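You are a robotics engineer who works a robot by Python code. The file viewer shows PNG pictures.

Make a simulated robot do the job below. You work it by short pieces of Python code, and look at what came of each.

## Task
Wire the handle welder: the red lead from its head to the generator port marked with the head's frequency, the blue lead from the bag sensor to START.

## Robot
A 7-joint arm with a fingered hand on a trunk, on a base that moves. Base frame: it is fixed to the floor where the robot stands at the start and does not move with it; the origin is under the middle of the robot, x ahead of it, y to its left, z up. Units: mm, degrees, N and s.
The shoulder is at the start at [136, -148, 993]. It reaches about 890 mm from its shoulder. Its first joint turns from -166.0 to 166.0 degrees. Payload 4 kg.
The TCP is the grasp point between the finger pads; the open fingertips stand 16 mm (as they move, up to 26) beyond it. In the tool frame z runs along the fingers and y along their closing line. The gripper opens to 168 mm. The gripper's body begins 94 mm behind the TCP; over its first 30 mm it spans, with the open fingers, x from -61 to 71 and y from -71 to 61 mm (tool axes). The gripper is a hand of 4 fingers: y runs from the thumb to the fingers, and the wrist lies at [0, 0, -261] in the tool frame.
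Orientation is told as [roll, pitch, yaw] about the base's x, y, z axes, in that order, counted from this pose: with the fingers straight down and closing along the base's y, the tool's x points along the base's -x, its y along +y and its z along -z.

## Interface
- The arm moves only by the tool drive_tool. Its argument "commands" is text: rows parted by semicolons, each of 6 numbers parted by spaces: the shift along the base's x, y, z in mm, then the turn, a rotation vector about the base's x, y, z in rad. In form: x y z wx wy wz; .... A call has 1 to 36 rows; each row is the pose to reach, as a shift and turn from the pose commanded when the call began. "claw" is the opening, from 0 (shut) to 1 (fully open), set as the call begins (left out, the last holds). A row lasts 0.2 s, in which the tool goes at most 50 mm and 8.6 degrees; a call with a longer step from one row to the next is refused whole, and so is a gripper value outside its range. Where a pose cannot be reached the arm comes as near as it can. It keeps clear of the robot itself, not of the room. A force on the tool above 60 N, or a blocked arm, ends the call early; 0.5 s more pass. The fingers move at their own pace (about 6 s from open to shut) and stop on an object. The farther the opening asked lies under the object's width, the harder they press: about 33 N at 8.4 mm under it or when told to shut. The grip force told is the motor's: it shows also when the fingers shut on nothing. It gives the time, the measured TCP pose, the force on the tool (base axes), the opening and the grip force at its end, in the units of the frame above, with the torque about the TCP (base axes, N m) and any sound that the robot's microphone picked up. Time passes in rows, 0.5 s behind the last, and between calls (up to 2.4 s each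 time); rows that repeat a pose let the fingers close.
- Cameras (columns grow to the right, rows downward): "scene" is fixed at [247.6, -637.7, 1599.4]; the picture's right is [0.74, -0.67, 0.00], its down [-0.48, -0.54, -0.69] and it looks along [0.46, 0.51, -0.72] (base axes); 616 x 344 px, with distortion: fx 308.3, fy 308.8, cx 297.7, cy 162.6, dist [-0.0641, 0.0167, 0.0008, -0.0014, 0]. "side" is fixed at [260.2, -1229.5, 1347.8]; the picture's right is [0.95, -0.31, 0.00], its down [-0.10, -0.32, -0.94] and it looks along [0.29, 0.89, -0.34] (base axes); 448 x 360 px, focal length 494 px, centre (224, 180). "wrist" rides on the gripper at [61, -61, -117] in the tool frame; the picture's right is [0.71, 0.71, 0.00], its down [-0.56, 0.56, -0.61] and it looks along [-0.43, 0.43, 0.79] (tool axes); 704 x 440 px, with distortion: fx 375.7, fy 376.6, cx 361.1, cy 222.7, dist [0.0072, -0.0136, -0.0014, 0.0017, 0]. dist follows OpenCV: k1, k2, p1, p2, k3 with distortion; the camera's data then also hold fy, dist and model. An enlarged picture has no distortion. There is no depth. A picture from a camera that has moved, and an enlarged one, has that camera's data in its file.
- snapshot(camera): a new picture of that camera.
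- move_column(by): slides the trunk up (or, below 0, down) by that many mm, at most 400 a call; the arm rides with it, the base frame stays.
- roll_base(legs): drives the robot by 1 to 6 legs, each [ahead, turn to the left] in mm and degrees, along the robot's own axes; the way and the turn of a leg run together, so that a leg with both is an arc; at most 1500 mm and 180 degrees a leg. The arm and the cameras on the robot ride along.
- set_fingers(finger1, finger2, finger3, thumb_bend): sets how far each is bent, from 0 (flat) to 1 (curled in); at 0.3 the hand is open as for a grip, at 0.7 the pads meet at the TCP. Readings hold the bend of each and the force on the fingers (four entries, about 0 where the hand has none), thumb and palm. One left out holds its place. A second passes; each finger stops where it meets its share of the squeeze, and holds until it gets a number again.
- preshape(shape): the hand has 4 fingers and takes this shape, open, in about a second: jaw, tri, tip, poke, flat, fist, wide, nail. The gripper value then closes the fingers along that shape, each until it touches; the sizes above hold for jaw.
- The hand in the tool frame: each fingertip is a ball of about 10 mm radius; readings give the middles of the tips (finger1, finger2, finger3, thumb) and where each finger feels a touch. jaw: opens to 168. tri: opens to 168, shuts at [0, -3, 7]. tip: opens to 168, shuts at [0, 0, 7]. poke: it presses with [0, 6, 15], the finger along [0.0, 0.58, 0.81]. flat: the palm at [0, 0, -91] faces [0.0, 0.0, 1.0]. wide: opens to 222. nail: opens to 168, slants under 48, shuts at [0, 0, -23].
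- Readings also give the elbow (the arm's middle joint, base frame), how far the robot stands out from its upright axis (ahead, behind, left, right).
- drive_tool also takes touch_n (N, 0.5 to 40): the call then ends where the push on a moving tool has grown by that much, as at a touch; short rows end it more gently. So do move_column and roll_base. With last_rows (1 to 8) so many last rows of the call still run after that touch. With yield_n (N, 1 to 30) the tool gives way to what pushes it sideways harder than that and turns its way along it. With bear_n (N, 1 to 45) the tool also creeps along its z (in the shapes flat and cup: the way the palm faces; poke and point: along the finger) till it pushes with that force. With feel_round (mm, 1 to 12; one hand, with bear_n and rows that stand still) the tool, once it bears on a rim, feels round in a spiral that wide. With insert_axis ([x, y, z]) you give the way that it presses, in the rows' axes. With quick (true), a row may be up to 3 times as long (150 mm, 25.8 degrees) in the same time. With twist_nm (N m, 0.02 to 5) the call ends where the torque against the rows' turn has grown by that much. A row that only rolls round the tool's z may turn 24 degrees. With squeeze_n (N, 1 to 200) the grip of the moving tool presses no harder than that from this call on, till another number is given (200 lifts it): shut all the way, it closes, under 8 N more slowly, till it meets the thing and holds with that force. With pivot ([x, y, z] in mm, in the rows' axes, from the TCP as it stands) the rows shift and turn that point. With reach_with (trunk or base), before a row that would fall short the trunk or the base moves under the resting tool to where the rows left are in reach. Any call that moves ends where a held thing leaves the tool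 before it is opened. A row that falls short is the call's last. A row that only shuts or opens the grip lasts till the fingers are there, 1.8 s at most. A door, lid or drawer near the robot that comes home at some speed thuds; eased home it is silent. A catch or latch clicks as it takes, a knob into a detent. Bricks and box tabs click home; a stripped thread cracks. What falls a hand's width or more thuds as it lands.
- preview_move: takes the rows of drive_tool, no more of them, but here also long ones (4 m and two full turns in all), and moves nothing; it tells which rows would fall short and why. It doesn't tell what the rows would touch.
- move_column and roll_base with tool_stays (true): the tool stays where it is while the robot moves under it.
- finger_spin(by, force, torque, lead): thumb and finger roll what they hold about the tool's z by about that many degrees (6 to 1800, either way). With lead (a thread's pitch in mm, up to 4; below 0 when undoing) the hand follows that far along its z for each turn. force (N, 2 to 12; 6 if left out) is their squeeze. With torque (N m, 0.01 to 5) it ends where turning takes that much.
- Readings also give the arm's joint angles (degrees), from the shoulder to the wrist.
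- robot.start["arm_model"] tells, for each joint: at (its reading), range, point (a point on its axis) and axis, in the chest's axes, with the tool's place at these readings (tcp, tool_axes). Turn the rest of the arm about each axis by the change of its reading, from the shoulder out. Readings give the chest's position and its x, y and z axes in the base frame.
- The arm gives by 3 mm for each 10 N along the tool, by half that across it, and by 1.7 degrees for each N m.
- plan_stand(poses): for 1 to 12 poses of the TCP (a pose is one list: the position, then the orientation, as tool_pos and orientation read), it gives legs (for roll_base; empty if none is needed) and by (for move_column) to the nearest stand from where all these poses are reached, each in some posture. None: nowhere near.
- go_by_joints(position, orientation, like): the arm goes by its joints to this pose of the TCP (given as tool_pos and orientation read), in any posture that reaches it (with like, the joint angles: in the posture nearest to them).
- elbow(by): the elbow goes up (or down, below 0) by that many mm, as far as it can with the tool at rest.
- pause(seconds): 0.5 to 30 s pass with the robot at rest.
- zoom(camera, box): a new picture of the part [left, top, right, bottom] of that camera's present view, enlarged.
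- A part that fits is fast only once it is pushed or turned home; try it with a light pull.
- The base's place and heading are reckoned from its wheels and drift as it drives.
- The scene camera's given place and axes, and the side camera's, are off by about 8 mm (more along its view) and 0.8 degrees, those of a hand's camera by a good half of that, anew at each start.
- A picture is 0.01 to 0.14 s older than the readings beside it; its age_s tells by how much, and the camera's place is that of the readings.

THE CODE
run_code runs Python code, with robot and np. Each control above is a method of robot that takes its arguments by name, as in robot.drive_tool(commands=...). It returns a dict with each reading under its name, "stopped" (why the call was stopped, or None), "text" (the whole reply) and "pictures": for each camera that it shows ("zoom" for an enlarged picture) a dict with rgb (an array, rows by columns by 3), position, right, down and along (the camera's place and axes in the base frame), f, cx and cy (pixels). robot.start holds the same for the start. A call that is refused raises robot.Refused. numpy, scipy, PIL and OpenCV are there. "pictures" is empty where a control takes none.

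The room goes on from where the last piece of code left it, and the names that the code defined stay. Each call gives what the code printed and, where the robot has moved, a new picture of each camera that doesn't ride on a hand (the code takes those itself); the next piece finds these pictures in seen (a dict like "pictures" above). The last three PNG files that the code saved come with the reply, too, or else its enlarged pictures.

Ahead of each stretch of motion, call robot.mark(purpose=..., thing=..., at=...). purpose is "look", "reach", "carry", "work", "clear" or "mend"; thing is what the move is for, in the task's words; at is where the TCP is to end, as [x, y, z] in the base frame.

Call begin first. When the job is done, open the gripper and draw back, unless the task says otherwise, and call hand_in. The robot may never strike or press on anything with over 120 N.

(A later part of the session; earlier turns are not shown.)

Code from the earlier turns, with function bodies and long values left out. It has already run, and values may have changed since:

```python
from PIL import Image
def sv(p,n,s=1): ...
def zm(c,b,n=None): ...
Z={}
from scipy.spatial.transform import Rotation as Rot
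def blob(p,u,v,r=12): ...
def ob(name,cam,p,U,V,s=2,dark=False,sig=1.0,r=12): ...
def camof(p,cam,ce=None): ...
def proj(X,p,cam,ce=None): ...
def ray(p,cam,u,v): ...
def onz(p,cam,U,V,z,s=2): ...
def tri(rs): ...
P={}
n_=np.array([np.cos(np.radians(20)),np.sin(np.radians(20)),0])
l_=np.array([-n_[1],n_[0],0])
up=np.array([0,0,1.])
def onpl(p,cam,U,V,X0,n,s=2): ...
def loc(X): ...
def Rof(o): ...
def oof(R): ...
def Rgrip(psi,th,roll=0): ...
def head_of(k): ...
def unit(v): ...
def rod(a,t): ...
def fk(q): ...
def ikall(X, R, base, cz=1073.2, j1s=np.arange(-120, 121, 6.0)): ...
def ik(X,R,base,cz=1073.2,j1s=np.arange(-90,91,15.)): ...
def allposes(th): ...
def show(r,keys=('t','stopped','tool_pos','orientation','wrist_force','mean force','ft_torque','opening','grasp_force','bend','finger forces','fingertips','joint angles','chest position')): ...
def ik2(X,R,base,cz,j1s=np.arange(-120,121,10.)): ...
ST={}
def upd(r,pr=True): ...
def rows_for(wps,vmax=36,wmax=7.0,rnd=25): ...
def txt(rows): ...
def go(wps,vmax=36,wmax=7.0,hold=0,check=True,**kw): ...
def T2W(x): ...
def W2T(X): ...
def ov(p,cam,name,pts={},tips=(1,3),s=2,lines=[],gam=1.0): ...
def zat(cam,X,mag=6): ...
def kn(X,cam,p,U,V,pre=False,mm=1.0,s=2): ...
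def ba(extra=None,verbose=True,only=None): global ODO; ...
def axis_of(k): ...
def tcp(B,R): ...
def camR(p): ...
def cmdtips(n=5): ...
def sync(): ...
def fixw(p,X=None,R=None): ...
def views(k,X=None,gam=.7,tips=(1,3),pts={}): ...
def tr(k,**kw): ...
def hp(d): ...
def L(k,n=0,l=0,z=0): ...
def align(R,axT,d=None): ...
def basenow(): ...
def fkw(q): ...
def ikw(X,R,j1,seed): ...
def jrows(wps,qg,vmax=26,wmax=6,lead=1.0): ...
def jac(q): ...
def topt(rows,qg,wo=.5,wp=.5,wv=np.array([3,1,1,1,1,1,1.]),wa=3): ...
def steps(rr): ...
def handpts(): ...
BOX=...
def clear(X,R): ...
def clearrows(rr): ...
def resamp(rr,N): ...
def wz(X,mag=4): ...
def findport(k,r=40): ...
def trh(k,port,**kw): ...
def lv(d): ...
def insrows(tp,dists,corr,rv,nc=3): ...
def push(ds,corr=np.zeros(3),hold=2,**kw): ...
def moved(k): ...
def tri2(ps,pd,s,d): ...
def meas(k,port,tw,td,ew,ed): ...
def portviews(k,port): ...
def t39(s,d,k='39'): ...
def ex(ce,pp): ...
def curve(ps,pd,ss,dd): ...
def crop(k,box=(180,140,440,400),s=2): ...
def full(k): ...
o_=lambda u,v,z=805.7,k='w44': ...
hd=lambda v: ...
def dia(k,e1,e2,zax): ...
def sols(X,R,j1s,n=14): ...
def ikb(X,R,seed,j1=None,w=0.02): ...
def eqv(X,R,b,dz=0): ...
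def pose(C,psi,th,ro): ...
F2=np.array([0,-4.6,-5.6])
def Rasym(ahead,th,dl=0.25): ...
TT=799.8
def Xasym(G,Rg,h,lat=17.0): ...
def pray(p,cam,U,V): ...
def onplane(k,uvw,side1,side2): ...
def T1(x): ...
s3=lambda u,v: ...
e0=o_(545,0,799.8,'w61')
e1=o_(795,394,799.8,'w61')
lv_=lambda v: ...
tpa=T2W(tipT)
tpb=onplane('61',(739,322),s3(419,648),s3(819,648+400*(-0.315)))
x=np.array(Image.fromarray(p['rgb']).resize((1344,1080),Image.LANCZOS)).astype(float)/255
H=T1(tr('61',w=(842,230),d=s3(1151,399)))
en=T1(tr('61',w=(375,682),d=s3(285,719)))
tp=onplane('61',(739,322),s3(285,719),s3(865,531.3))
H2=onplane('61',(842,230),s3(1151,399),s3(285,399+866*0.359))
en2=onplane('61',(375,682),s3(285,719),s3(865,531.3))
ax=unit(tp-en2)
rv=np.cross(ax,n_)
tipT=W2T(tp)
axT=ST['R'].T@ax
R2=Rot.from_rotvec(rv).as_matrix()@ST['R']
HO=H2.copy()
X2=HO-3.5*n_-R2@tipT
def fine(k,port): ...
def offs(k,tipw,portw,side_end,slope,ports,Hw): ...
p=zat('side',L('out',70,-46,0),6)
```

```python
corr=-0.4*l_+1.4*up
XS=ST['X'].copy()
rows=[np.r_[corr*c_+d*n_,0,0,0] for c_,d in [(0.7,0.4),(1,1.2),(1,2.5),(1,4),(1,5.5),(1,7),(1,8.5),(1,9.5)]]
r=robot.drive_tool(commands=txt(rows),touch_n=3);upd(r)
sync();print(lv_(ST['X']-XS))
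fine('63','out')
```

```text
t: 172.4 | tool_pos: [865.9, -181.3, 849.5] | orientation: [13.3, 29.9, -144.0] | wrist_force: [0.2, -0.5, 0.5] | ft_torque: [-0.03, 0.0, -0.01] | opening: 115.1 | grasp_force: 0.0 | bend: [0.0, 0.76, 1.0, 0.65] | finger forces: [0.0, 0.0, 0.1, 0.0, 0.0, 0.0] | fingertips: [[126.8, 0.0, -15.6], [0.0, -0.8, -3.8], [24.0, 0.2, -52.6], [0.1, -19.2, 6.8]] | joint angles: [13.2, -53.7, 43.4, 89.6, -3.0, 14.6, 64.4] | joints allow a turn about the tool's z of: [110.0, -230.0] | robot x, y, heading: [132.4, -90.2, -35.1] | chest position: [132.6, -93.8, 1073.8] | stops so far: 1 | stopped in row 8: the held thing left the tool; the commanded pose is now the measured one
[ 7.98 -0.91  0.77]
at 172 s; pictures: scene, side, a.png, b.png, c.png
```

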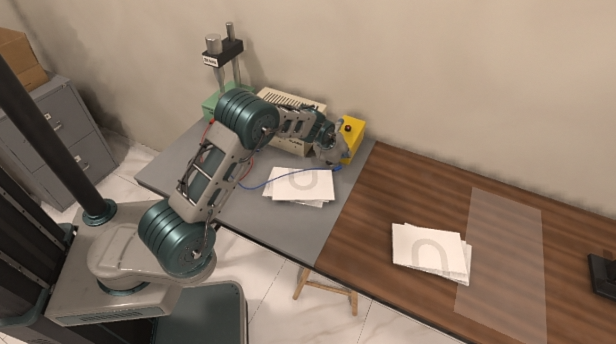

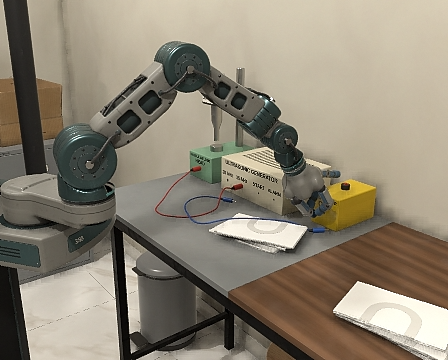

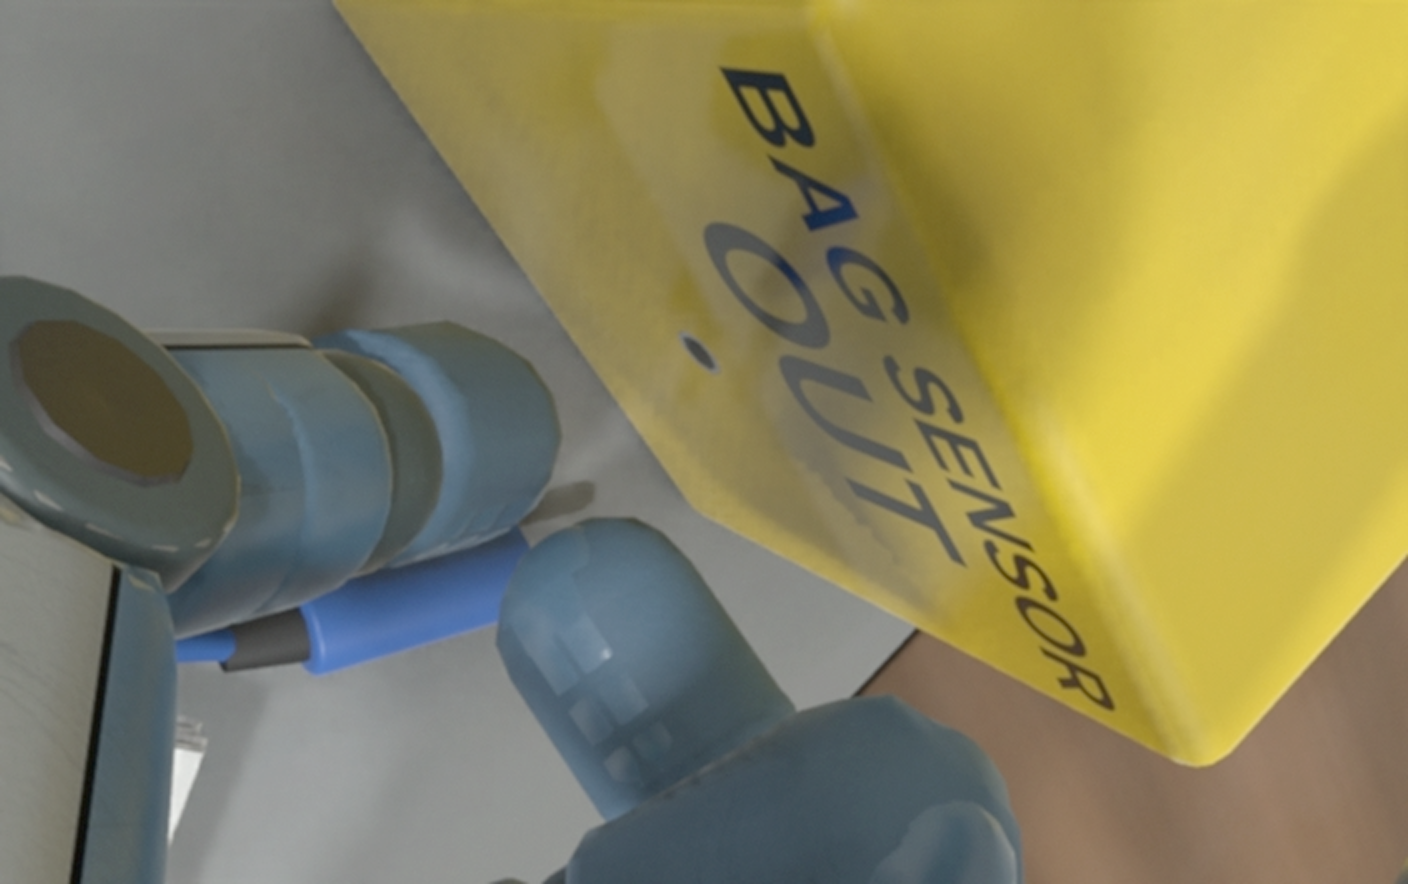

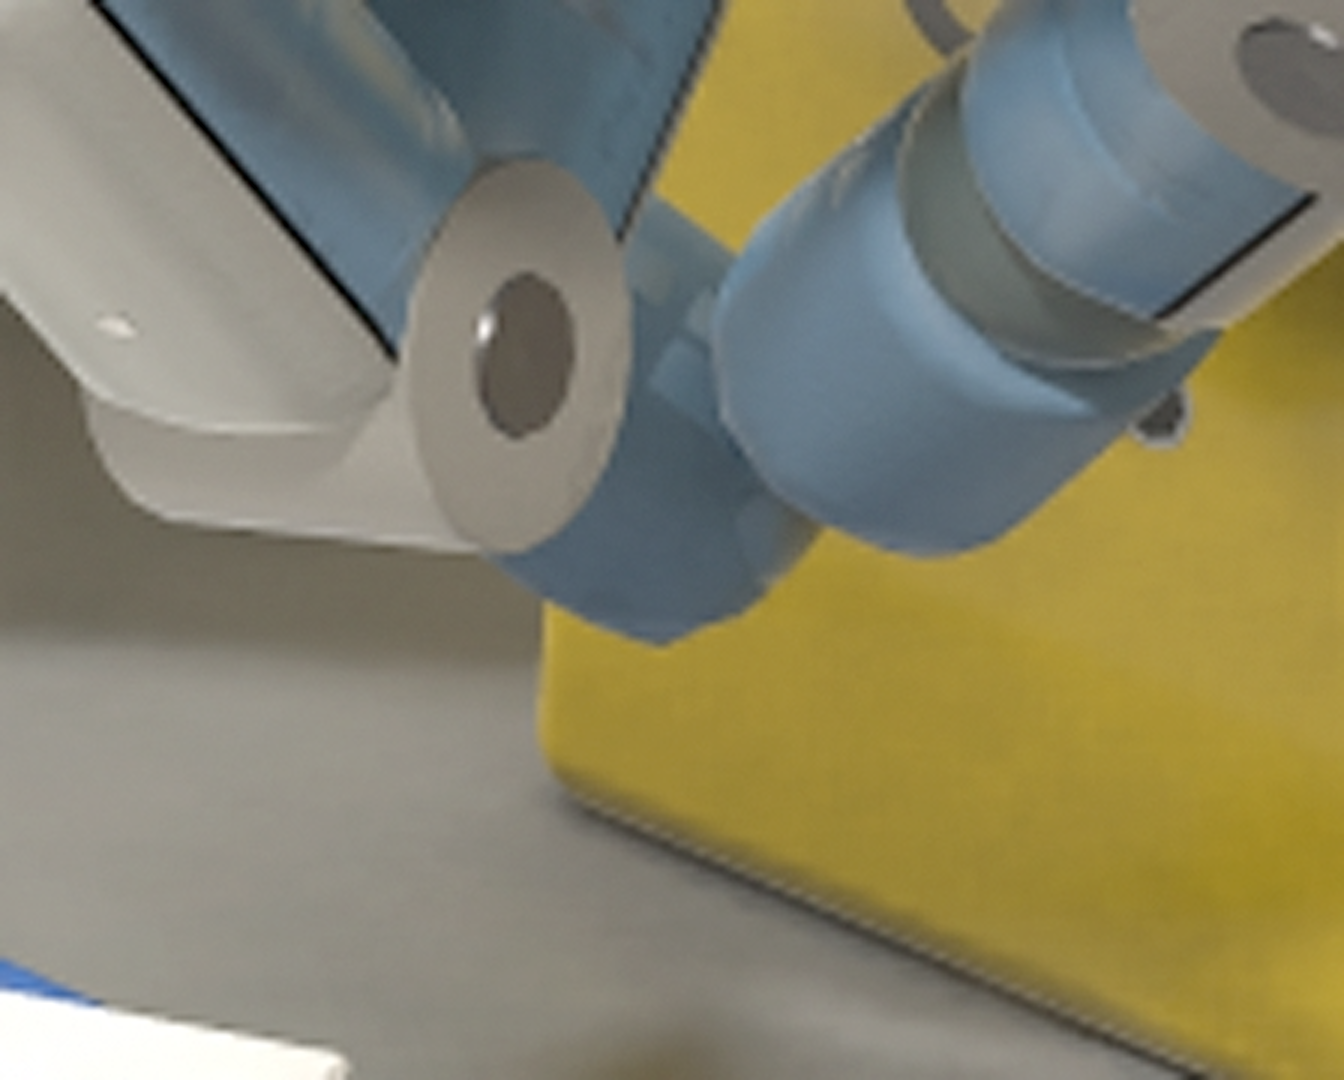

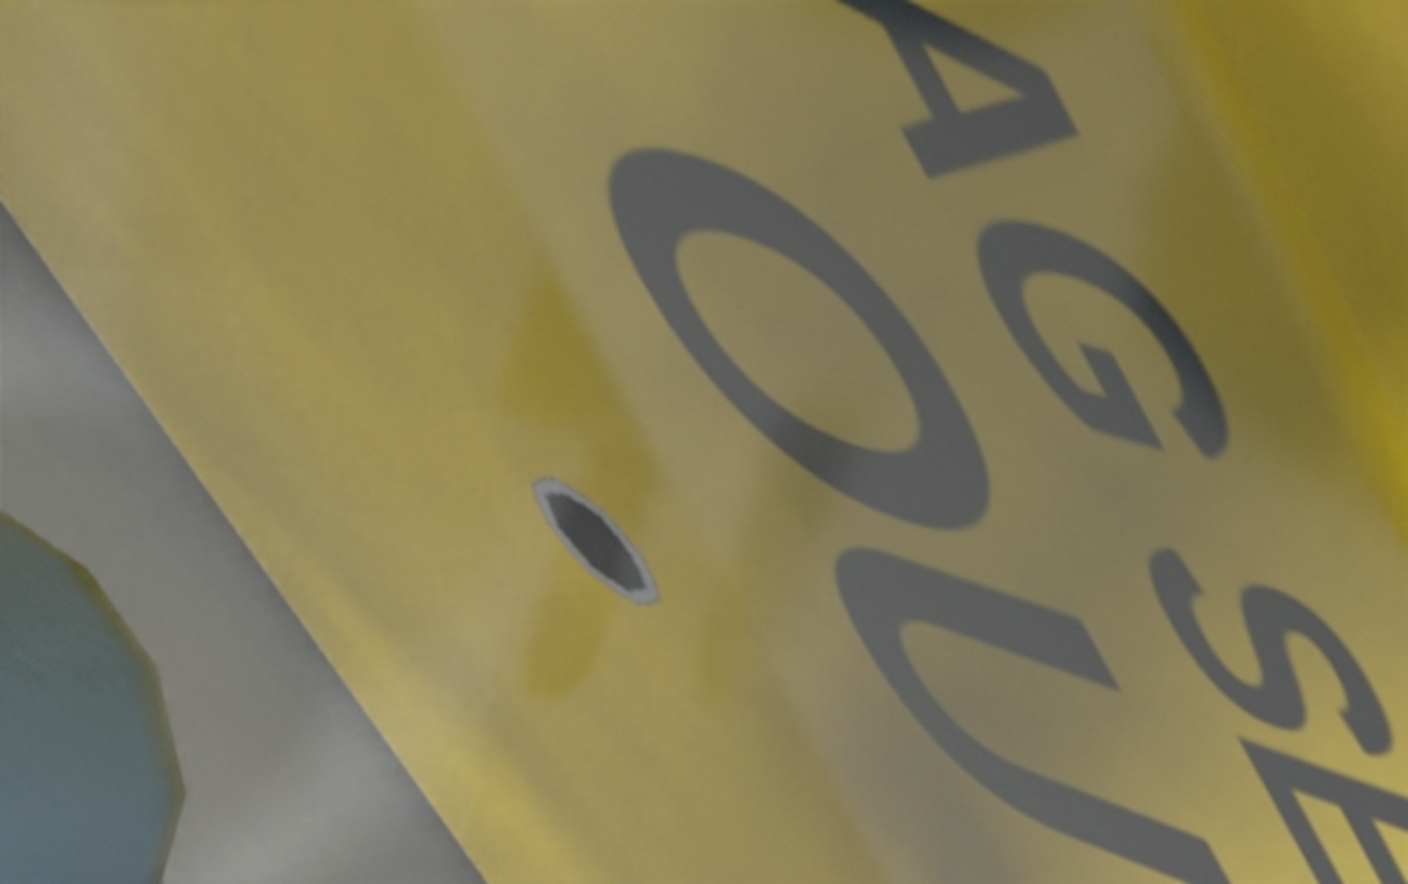

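```python
views('64',X=L('out',-60,10,-25),tips=())
w=robot.snapshot(camera='wrist')['pictures']['wrist'];Z['wf64']=w
x=np.array(Image.fromarray(w['rgb']).resize((1408,880),Image.LANCZOS)).astype(float)/255
Image.fromarray((x**0.7*255).astype(np.uint8)).save('a.png')
```

```text
at 172 s; pictures: b.png, c.png, a.png
```

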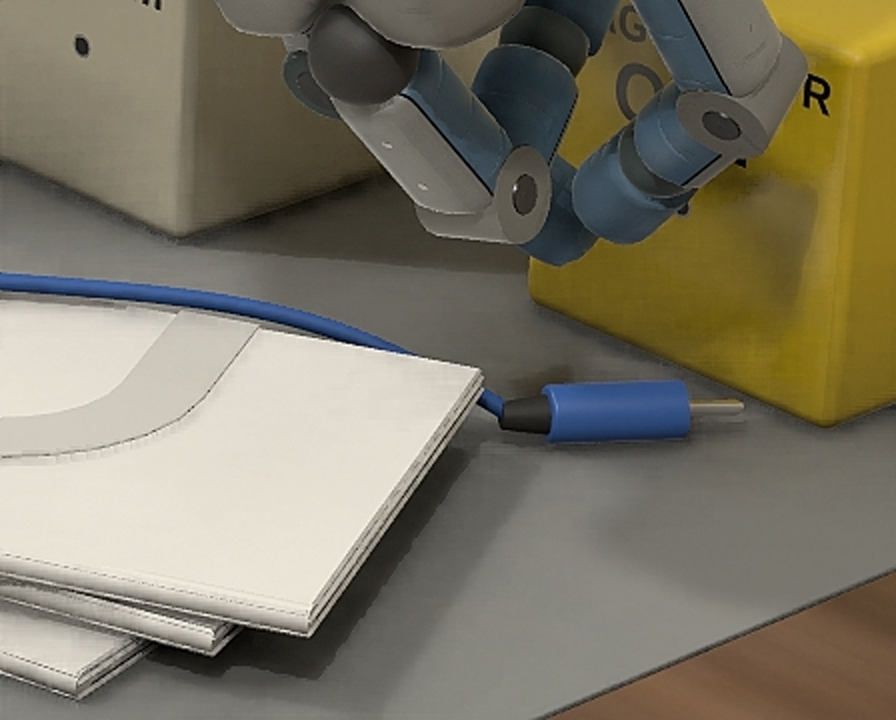

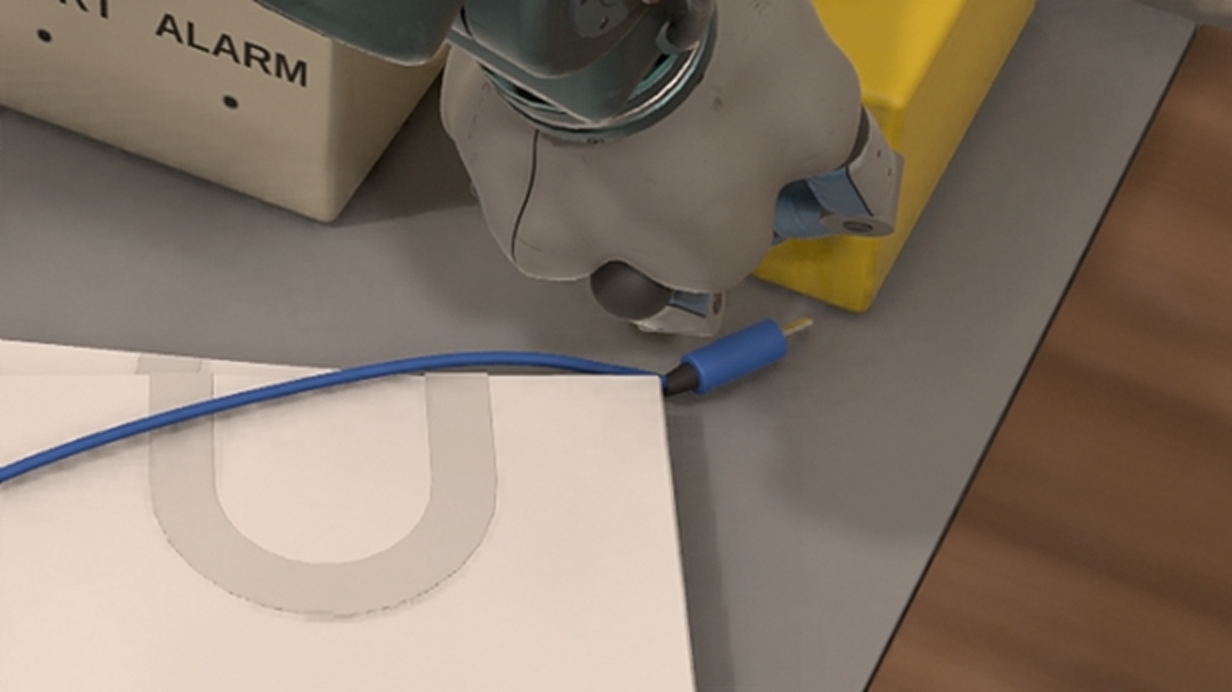

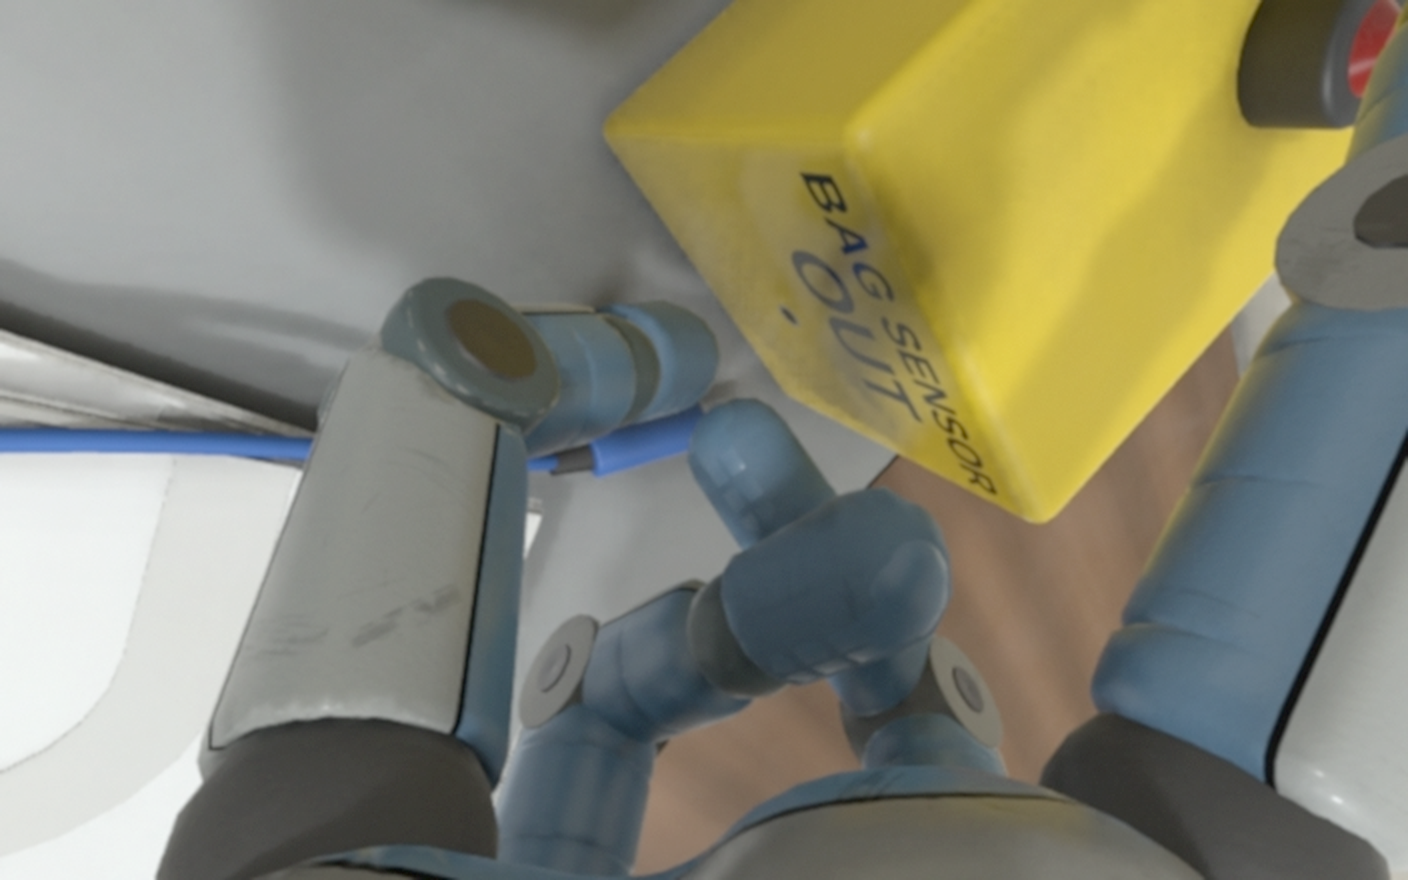

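```python
Q={}
Q['tip']=T1(tr('64',d=(744,407),s=(811,321)))
Q['end']=T1(tr('64',d=(502,416),s=(667,386),w=(222,649)))
Q['pc']=T1(tr('64',d=(481,368),s=(660,377)))
Q['pc2']=onz(Z['d64'],'side',312,613,Q['pc'][2])
Q['pe']=onz(Z['s64'],'scene',0,375,Q['pc'][2]);Q['pf']=onz(Z['s64'],'scene',692,690,Q['pc'][2])
Q['sb']=T1(tr('64',d=(828,428),s=(861,312)))
Q['stop']=T1(tr('64',d=(858,55),s=(903,103)))
Q['gb']=T1(tr('64',d=(180,238),s=(328,222)))
for k,v in Q.items(): print(k,np.round(v,1),lv_(v-P['out']))
print(hd(Q['tip']-Q['end']),np.linalg.norm(Q['tip']-Q['end']),hd(Q['pe']-Q['pc']),hd(Q['pf']-Q['pc']))
p=zat('side',np.array([740,-130,805.]),4);ov(p,'side','a.png',tips=(),s=3);Z['dpap']=p
p=zat('scene',np.array([720,-130,805.]),4);ov(p,'scene','b.png',tips=(),s=2);Z['spap']=p
p=zat('side',np.array([620,60,805.]),4);ov(p,'side','c.png',tips=(),s=3);Z['db1']=p
```

```text
[ 887.46 -200.18  804.6 ] [0.2, 0.2] tool [-17.5   17.48  47.16] loc [  26.85 -322.7   -34.17]
[ 836.04 -189.45  805.37] [1.04, 0.22, 1.26] tool [-47.71 -16.18  20.45] loc [ -17.79 -295.03  -33.4 ]
[ 826.67 -193.71  819.58] [0.15, 0.15] tool [-49.37 -14.19   3.1 ] loc [ -28.05 -295.83  -19.19]
[ 905.8  -204.83  799.03] [0.22, 0.22] tool [-9.78 29.13 61.08] loc [  42.5  -333.34  -39.74]
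[ 904.22 -207.43  887.63] [0.21, 0.21] tool [ 31.95  48.27 -14.76] loc [  40.13 -335.25   48.86]
[813.39 -69.06 799.99] [0.16, 0.16] tool [  -4.93 -131.     24.96] loc [   2.1  -174.16  -38.78]
tip [ 887.5 -200.2  804.6] [-12.44 -31.73 -33.57]
end [ 836.  -189.4  805.4] [-57.09  -4.06 -32.8 ]
pc [ 826.7 -193.7  819.6] [-67.35  -4.86 -18.59]
pc2 [ 743.  -286.6  819.6] [-177.74  -63.52  -18.59]
pe [687.1 -64.2 819.6] [-154.23  164.59  -18.59]
pf [ 749.6 -276.9  819.6] [-168.27  -56.66  -18.59]
sb [ 905.8 -204.8  799. ] [  3.21 -42.37 -39.14]
stop [ 904.2 -207.4  887.6] [  0.83 -44.27  49.47]
gb [813.4 -69.1 800. ] [-37.19 116.82 -38.18]
-11.794279857316903 52.53087227614094 137.1466795749047 -132.8272053021058
at 172 s; pictures: a.png, b.png, c.png
```

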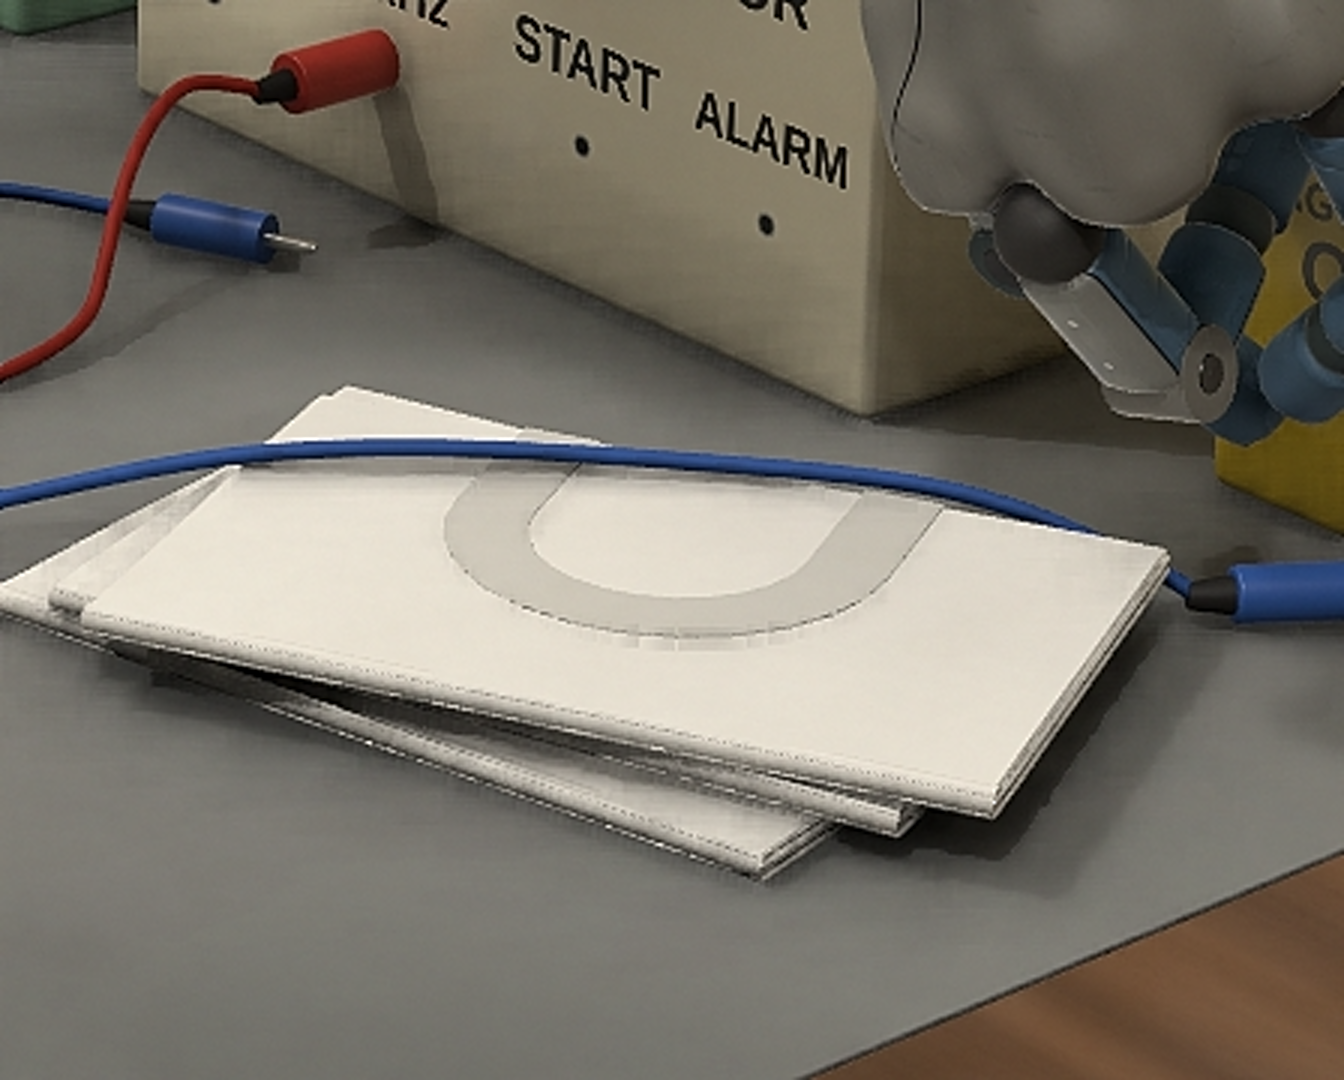

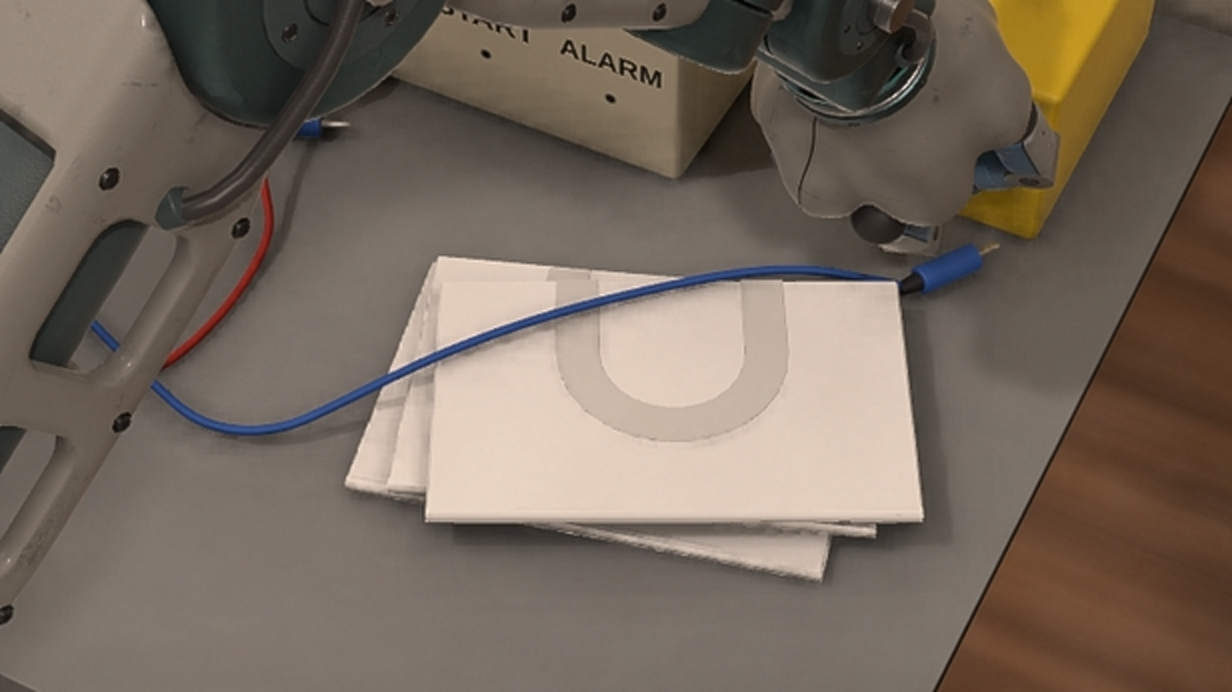

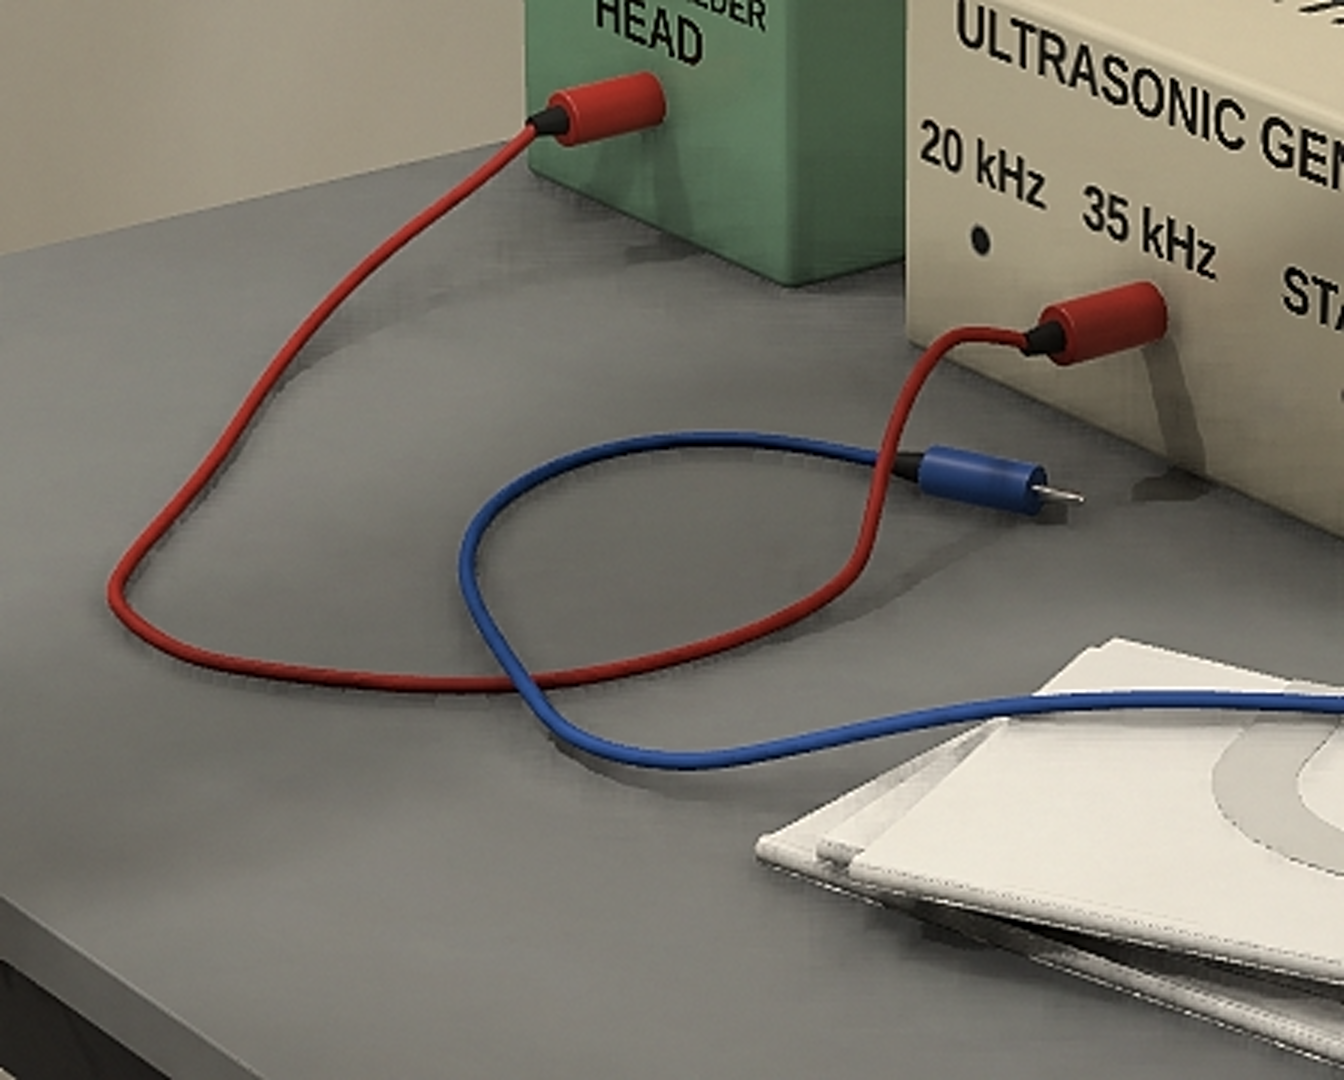

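```python
def hand2(f2,tb):
    pts=[];tag=[]
    def seg(p,q_,rad,nm,n=7):
        for s in np.linspace(0,1,n): pts.append([*(np.array(p,float)*(1-s)+np.array(q_,float)*s),rad]);tag.append(nm)
    def hub(c,axi,nm):
        e=np.eye(3)[axi];u=np.eye(3)[2];v=np.cross(e,u)
        for sg in (-12,0,12):
            for an in np.linspace(0,2*np.pi,12,endpoint=False): pts.append([*(np.array(c)+sg*e+10*(np.cos(an)*u+np.sin(an)*v)),0]);tag.append(nm)
    hy=lambda rho:np.interp(rho,[-24,-4.6,-2.7,17,40],[34,44.2,45.2,55,66])
    seg((126.8,0,-15.6),(47,0,-100),11.5,'f1',14);hub((88,0,-59),1,'f1')
    h2=(0,hy(f2[1]),-41.5);ht=(0,-hy(-tb[1]),-42.5);h3=(-34,0,-42)
    pts.append([*f2,10]);tag.append('tip');pts.append([*tb,10]);tag.append('tip')
    seg(f2*0.7+0.3*np.array(h2),h2,10,'f2');seg(h2,(0,47,-100),10.5,'f2');hub(h2,0,'f2')
    seg(tb*0.7+0.3*np.array(ht),ht,10,'th');seg(ht,(0,-47,-100),10.5,'th');hub(ht,0,'th')
    seg((24,0,-52.6),h3,10,'f3');seg(h3,(-47,0,-100),10.5,'f3');hub(h3,1,'f3')
    for c in ((47,0),(-47,0),(0,47),(0,-47),(35,35),(35,-35),(-35,35),(-35,-35)): pts.append([*c,-108,18]);tag.append('palm')
    pts.append([70,-70,-130,20]);tag.append('cam')
    seg((0,0,-140),(0,0,-261),48,'wr',4)
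    return np.array(pts),np.array(tag)
pu=unit(Q['pe']-Q['pc']);pw=unit(Q['pf']-Q['pc'])
def boxd(p,lo_,hi_):
    d=np.maximum(np.array(lo_)-p,p-np.array(hi_));return np.linalg.norm(np.maximum(d,0),axis=1)+np.minimum(d.max(1),0)
def clear2(X,R,f2,tb,lim=25,tips=False):
    hp_,tag=hand2(np.array(f2,float),np.array(tb,float));W=X+hp_[:,:3]@R.T;rad=hp_[:,3]
    Lc=(W-P['k35'])@np.array([n_,l_,up]).T
    D={k:boxd(Lc,*BOX[k])-rad for k in ('gen','sens','lamp','weld')}
    D['stack']=boxd((W-Q['pc'])@np.array([pu,pw,up]).T,(0,0,-30),(200,126,0))-rad
    D['low']=boxd((W-Q['pc'])@np.array([pu,pw,up]).T,(20,-16,-30),(235,145,-5))-rad
    D['table']=W[:,2]-TT-rad
    D['red']=boxd(Lc,(-42,-8,-8),(0,8,8))-rad
    out={}
    for k,d in D.items():
        if k=='table' and not tips: d=np.where(tag=='tip',99,d)
        i=np.argmin(d)
        if d[i]<lim: out[k]=(round(float(d[i]),1),str(tag[i]))
    return out
tp,en=Q['tip'],Q['end']
a=unit(np.array([*(tp-en)[:2],0]));t=np.cross(up,a)
G=tp-29*a;G[2]=TT
for th in (12,16,20,24,28,32):
    Rg,s=Rasym(a,th,0.8);Xg=Xasym(G,Rg,10,16)
    print(th,np.round(s,1),clear2(Xg,Rg,F2,[0,-38,8]),np.round(ikb(Xg,Rg,np.array(ST['r']['joint angles']))[0]))
```

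```text
12 [-6.5 27.7] {'sens': (17.8, 'tip'), 'stack': (6.1, 'f3'), 'low': (23.9, 'f3'), 'table': (2.5, 'f2')} [  4. -23.  62.  65. -38.  37. 111.]
16 [-4.7 27.3] {'sens': (17.9, 'tip'), 'stack': (3.3, 'f3'), 'low': (20.8, 'f3'), 'table': (2.5, 'f2')} [  7. -27.  60.  70. -35.  32. 107.]
20 [-3.  26.8] {'sens': (18.1, 'tip'), 'stack': (0.7, 'f3'), 'low': (17.9, 'f3'), 'table': (2.4, 'f2')} [ 10. -31.  58.  75. -32.  26. 104.]
24 [-1.3 26.2] {'sens': (18.2, 'tip'), 'stack': (-1.9, 'f3'), 'low': (15.3, 'f3'), 'table': (2.4, 'f2')} [ 12. -34.  57.  79. -31.  20. 101.]
28 [ 0.3 25.5] {'sens': (18.3, 'tip'), 'stack': (-4.2, 'f3'), 'low': (13.0, 'f3'), 'table': (2.3, 'f2')} [ 14. -37.  56.  82. -29.  15.  99.]
32 [ 1.9 24.7] {'sens': (18.5, 'tip'), 'stack': (-5.6, 'f3'), 'low': (11.0, 'f3'), 'table': (2.2, 'f2')} [ 16. -40.  55.  85. -28.   9.  96.]
at 172 s; pictures: none, as the robot has not moved
```

```python
sync()
F2=np.array([0,-2.4,-3.6]);TB=np.array([0,-26.0,8.4])
Rg,s=Rasym(Rot.from_euler('z',2,degrees=True).apply(a),18,0.5);print(s)
Xg=Xasym(G,Rg,10,16.5);print(clear2(Xg,Rg,F2,[0,-36,8]))
def clearrows2(rr,f2,tb):
    m={}
    for w in rr:
        w=np.array(w);X=ST['X']+w[:3];R=Rot.from_rotvec(w[3:]).as_matrix()@ST['R']
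        for k,v in clear2(X,R,f2,tb,30,True).items():
            if k not in m or v[0]<m[k][0]: m[k]=v
    return m
R1=Rgrip(8,33,17);X1=Xasym(G-8*a,R1,52,18)
X2=Xasym(G,Rg,32,16.5)
wps=[(X1,R1),(X2,Rg)]
rr=rows_for(wps,vmax=10,wmax=6,rnd=8);print(len(rr),clearrows2(rr,F2,[0,-36,8]))
print(robot.preview_move(commands=txt(rr))['text'][:200])
```

```text
[-1.74 26.9 ]
{'sens': (20.2, 'tip'), 'stack': (4.5, 'f3'), 'low': (21.5, 'f3'), 'table': (3.2, 'f2')}
11 {'sens': (18.4, 'tip'), 'lamp': (8.5, 'f1'), 'table': (22.0, 'tip'), 'stack': (23.0, 'f3')}
every row is in reach
fingertips at the last pose, as now bent (base frame): [[972.0, -239.0, 876.0], [855.0, -212.0, 832.0], [863.0, -237.0, 878.0], [860.0, -191.0, 830.0]]
at 172 s; pictures: scene, side
```

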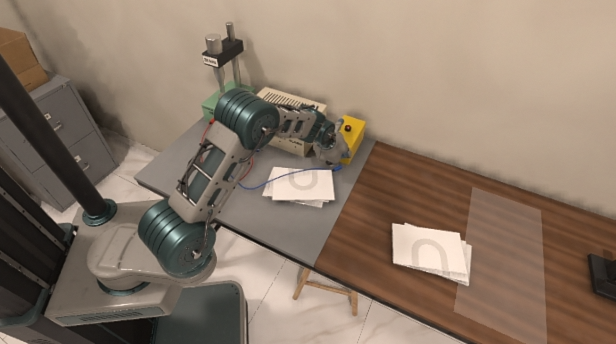

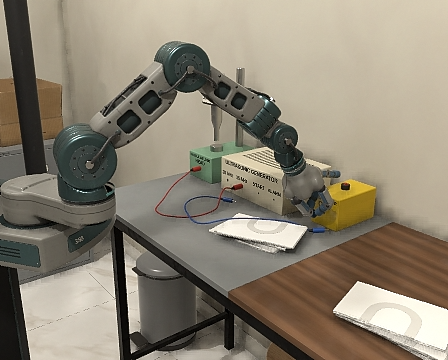

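```python
robot.mark(purpose="mend",thing="blue lead plug",at=[float(v) for v in Xg])
r=robot.set_fingers(finger2=0.775,thumb_bend=0.575);upd(r,False);sync()
X1=Xasym(G-10*a,R1,60,18)
r=go([(X1,R1),(X2,Rg)],vmax=10,wmax=6,squeeze_n=14);sync()
def tipsrel(r):
    for i in (1,3):
        B=np.array(r['tool_pos'])+ST['R']@np.array(r['fingertips'][i]);B2=T2W(np.array(r['fingertips'][i]))
        print(i,np.round([(B-G)@a,(B-G)@t,B[2]-TT],1),np.round([(B2-G)@a,(B2-G)@t,B2[2]-TT],1))
    print('gap',round(np.linalg.norm(np.array(r['fingertips'][1])-np.array(r['fingertips'][3])),1))
tipsrel(r)
views('65',X=G+np.array([0,0,15]),pts=dict(t=Q['tip'],e=Q['end'],c=Q['pc']))
```

```text
t: 176.4 | tool_pos: [857.0, -211.4, 827.2] | orientation: [-28.1, 16.1, 170.0] | wrist_force: [0.4, -1.2, -0.2] | ft_torque: [0.04, 0.0, 0.02] | opening: 118.5 | grasp_force: 0.0 | bend: [0.0, 0.77, 1.0, 0.57] | finger forces: [0.0, 0.0, 0.0, 0.0, 0.0, 0.0] | fingertips: [[126.8, 0.0, -15.6], [-0.6, -3.8, -4.0], [24.0, 0.2, -52.6], [-1.3, -36.7, 7.1]] | joint angles: [8.7, -29.2, 56.8, 70.9, -35.6, 33.0, 106.1] | joints allow a turn about the tool's z of: [70.0, -310.0] | robot x, y, heading: [132.4, -90.2, -35.1] | chest position: [132.7, -93.9, 1073.8] | stops so far: 1
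1 [ -0.6 -15.8  32.3] [ -0.5 -15.4  32.8]
3 [-3.9 18.4 37.6] [-3.8 18.7 38.1]
gap 34.7
at 176 s; pictures: scene, side, a.png, b.png, c.png
```

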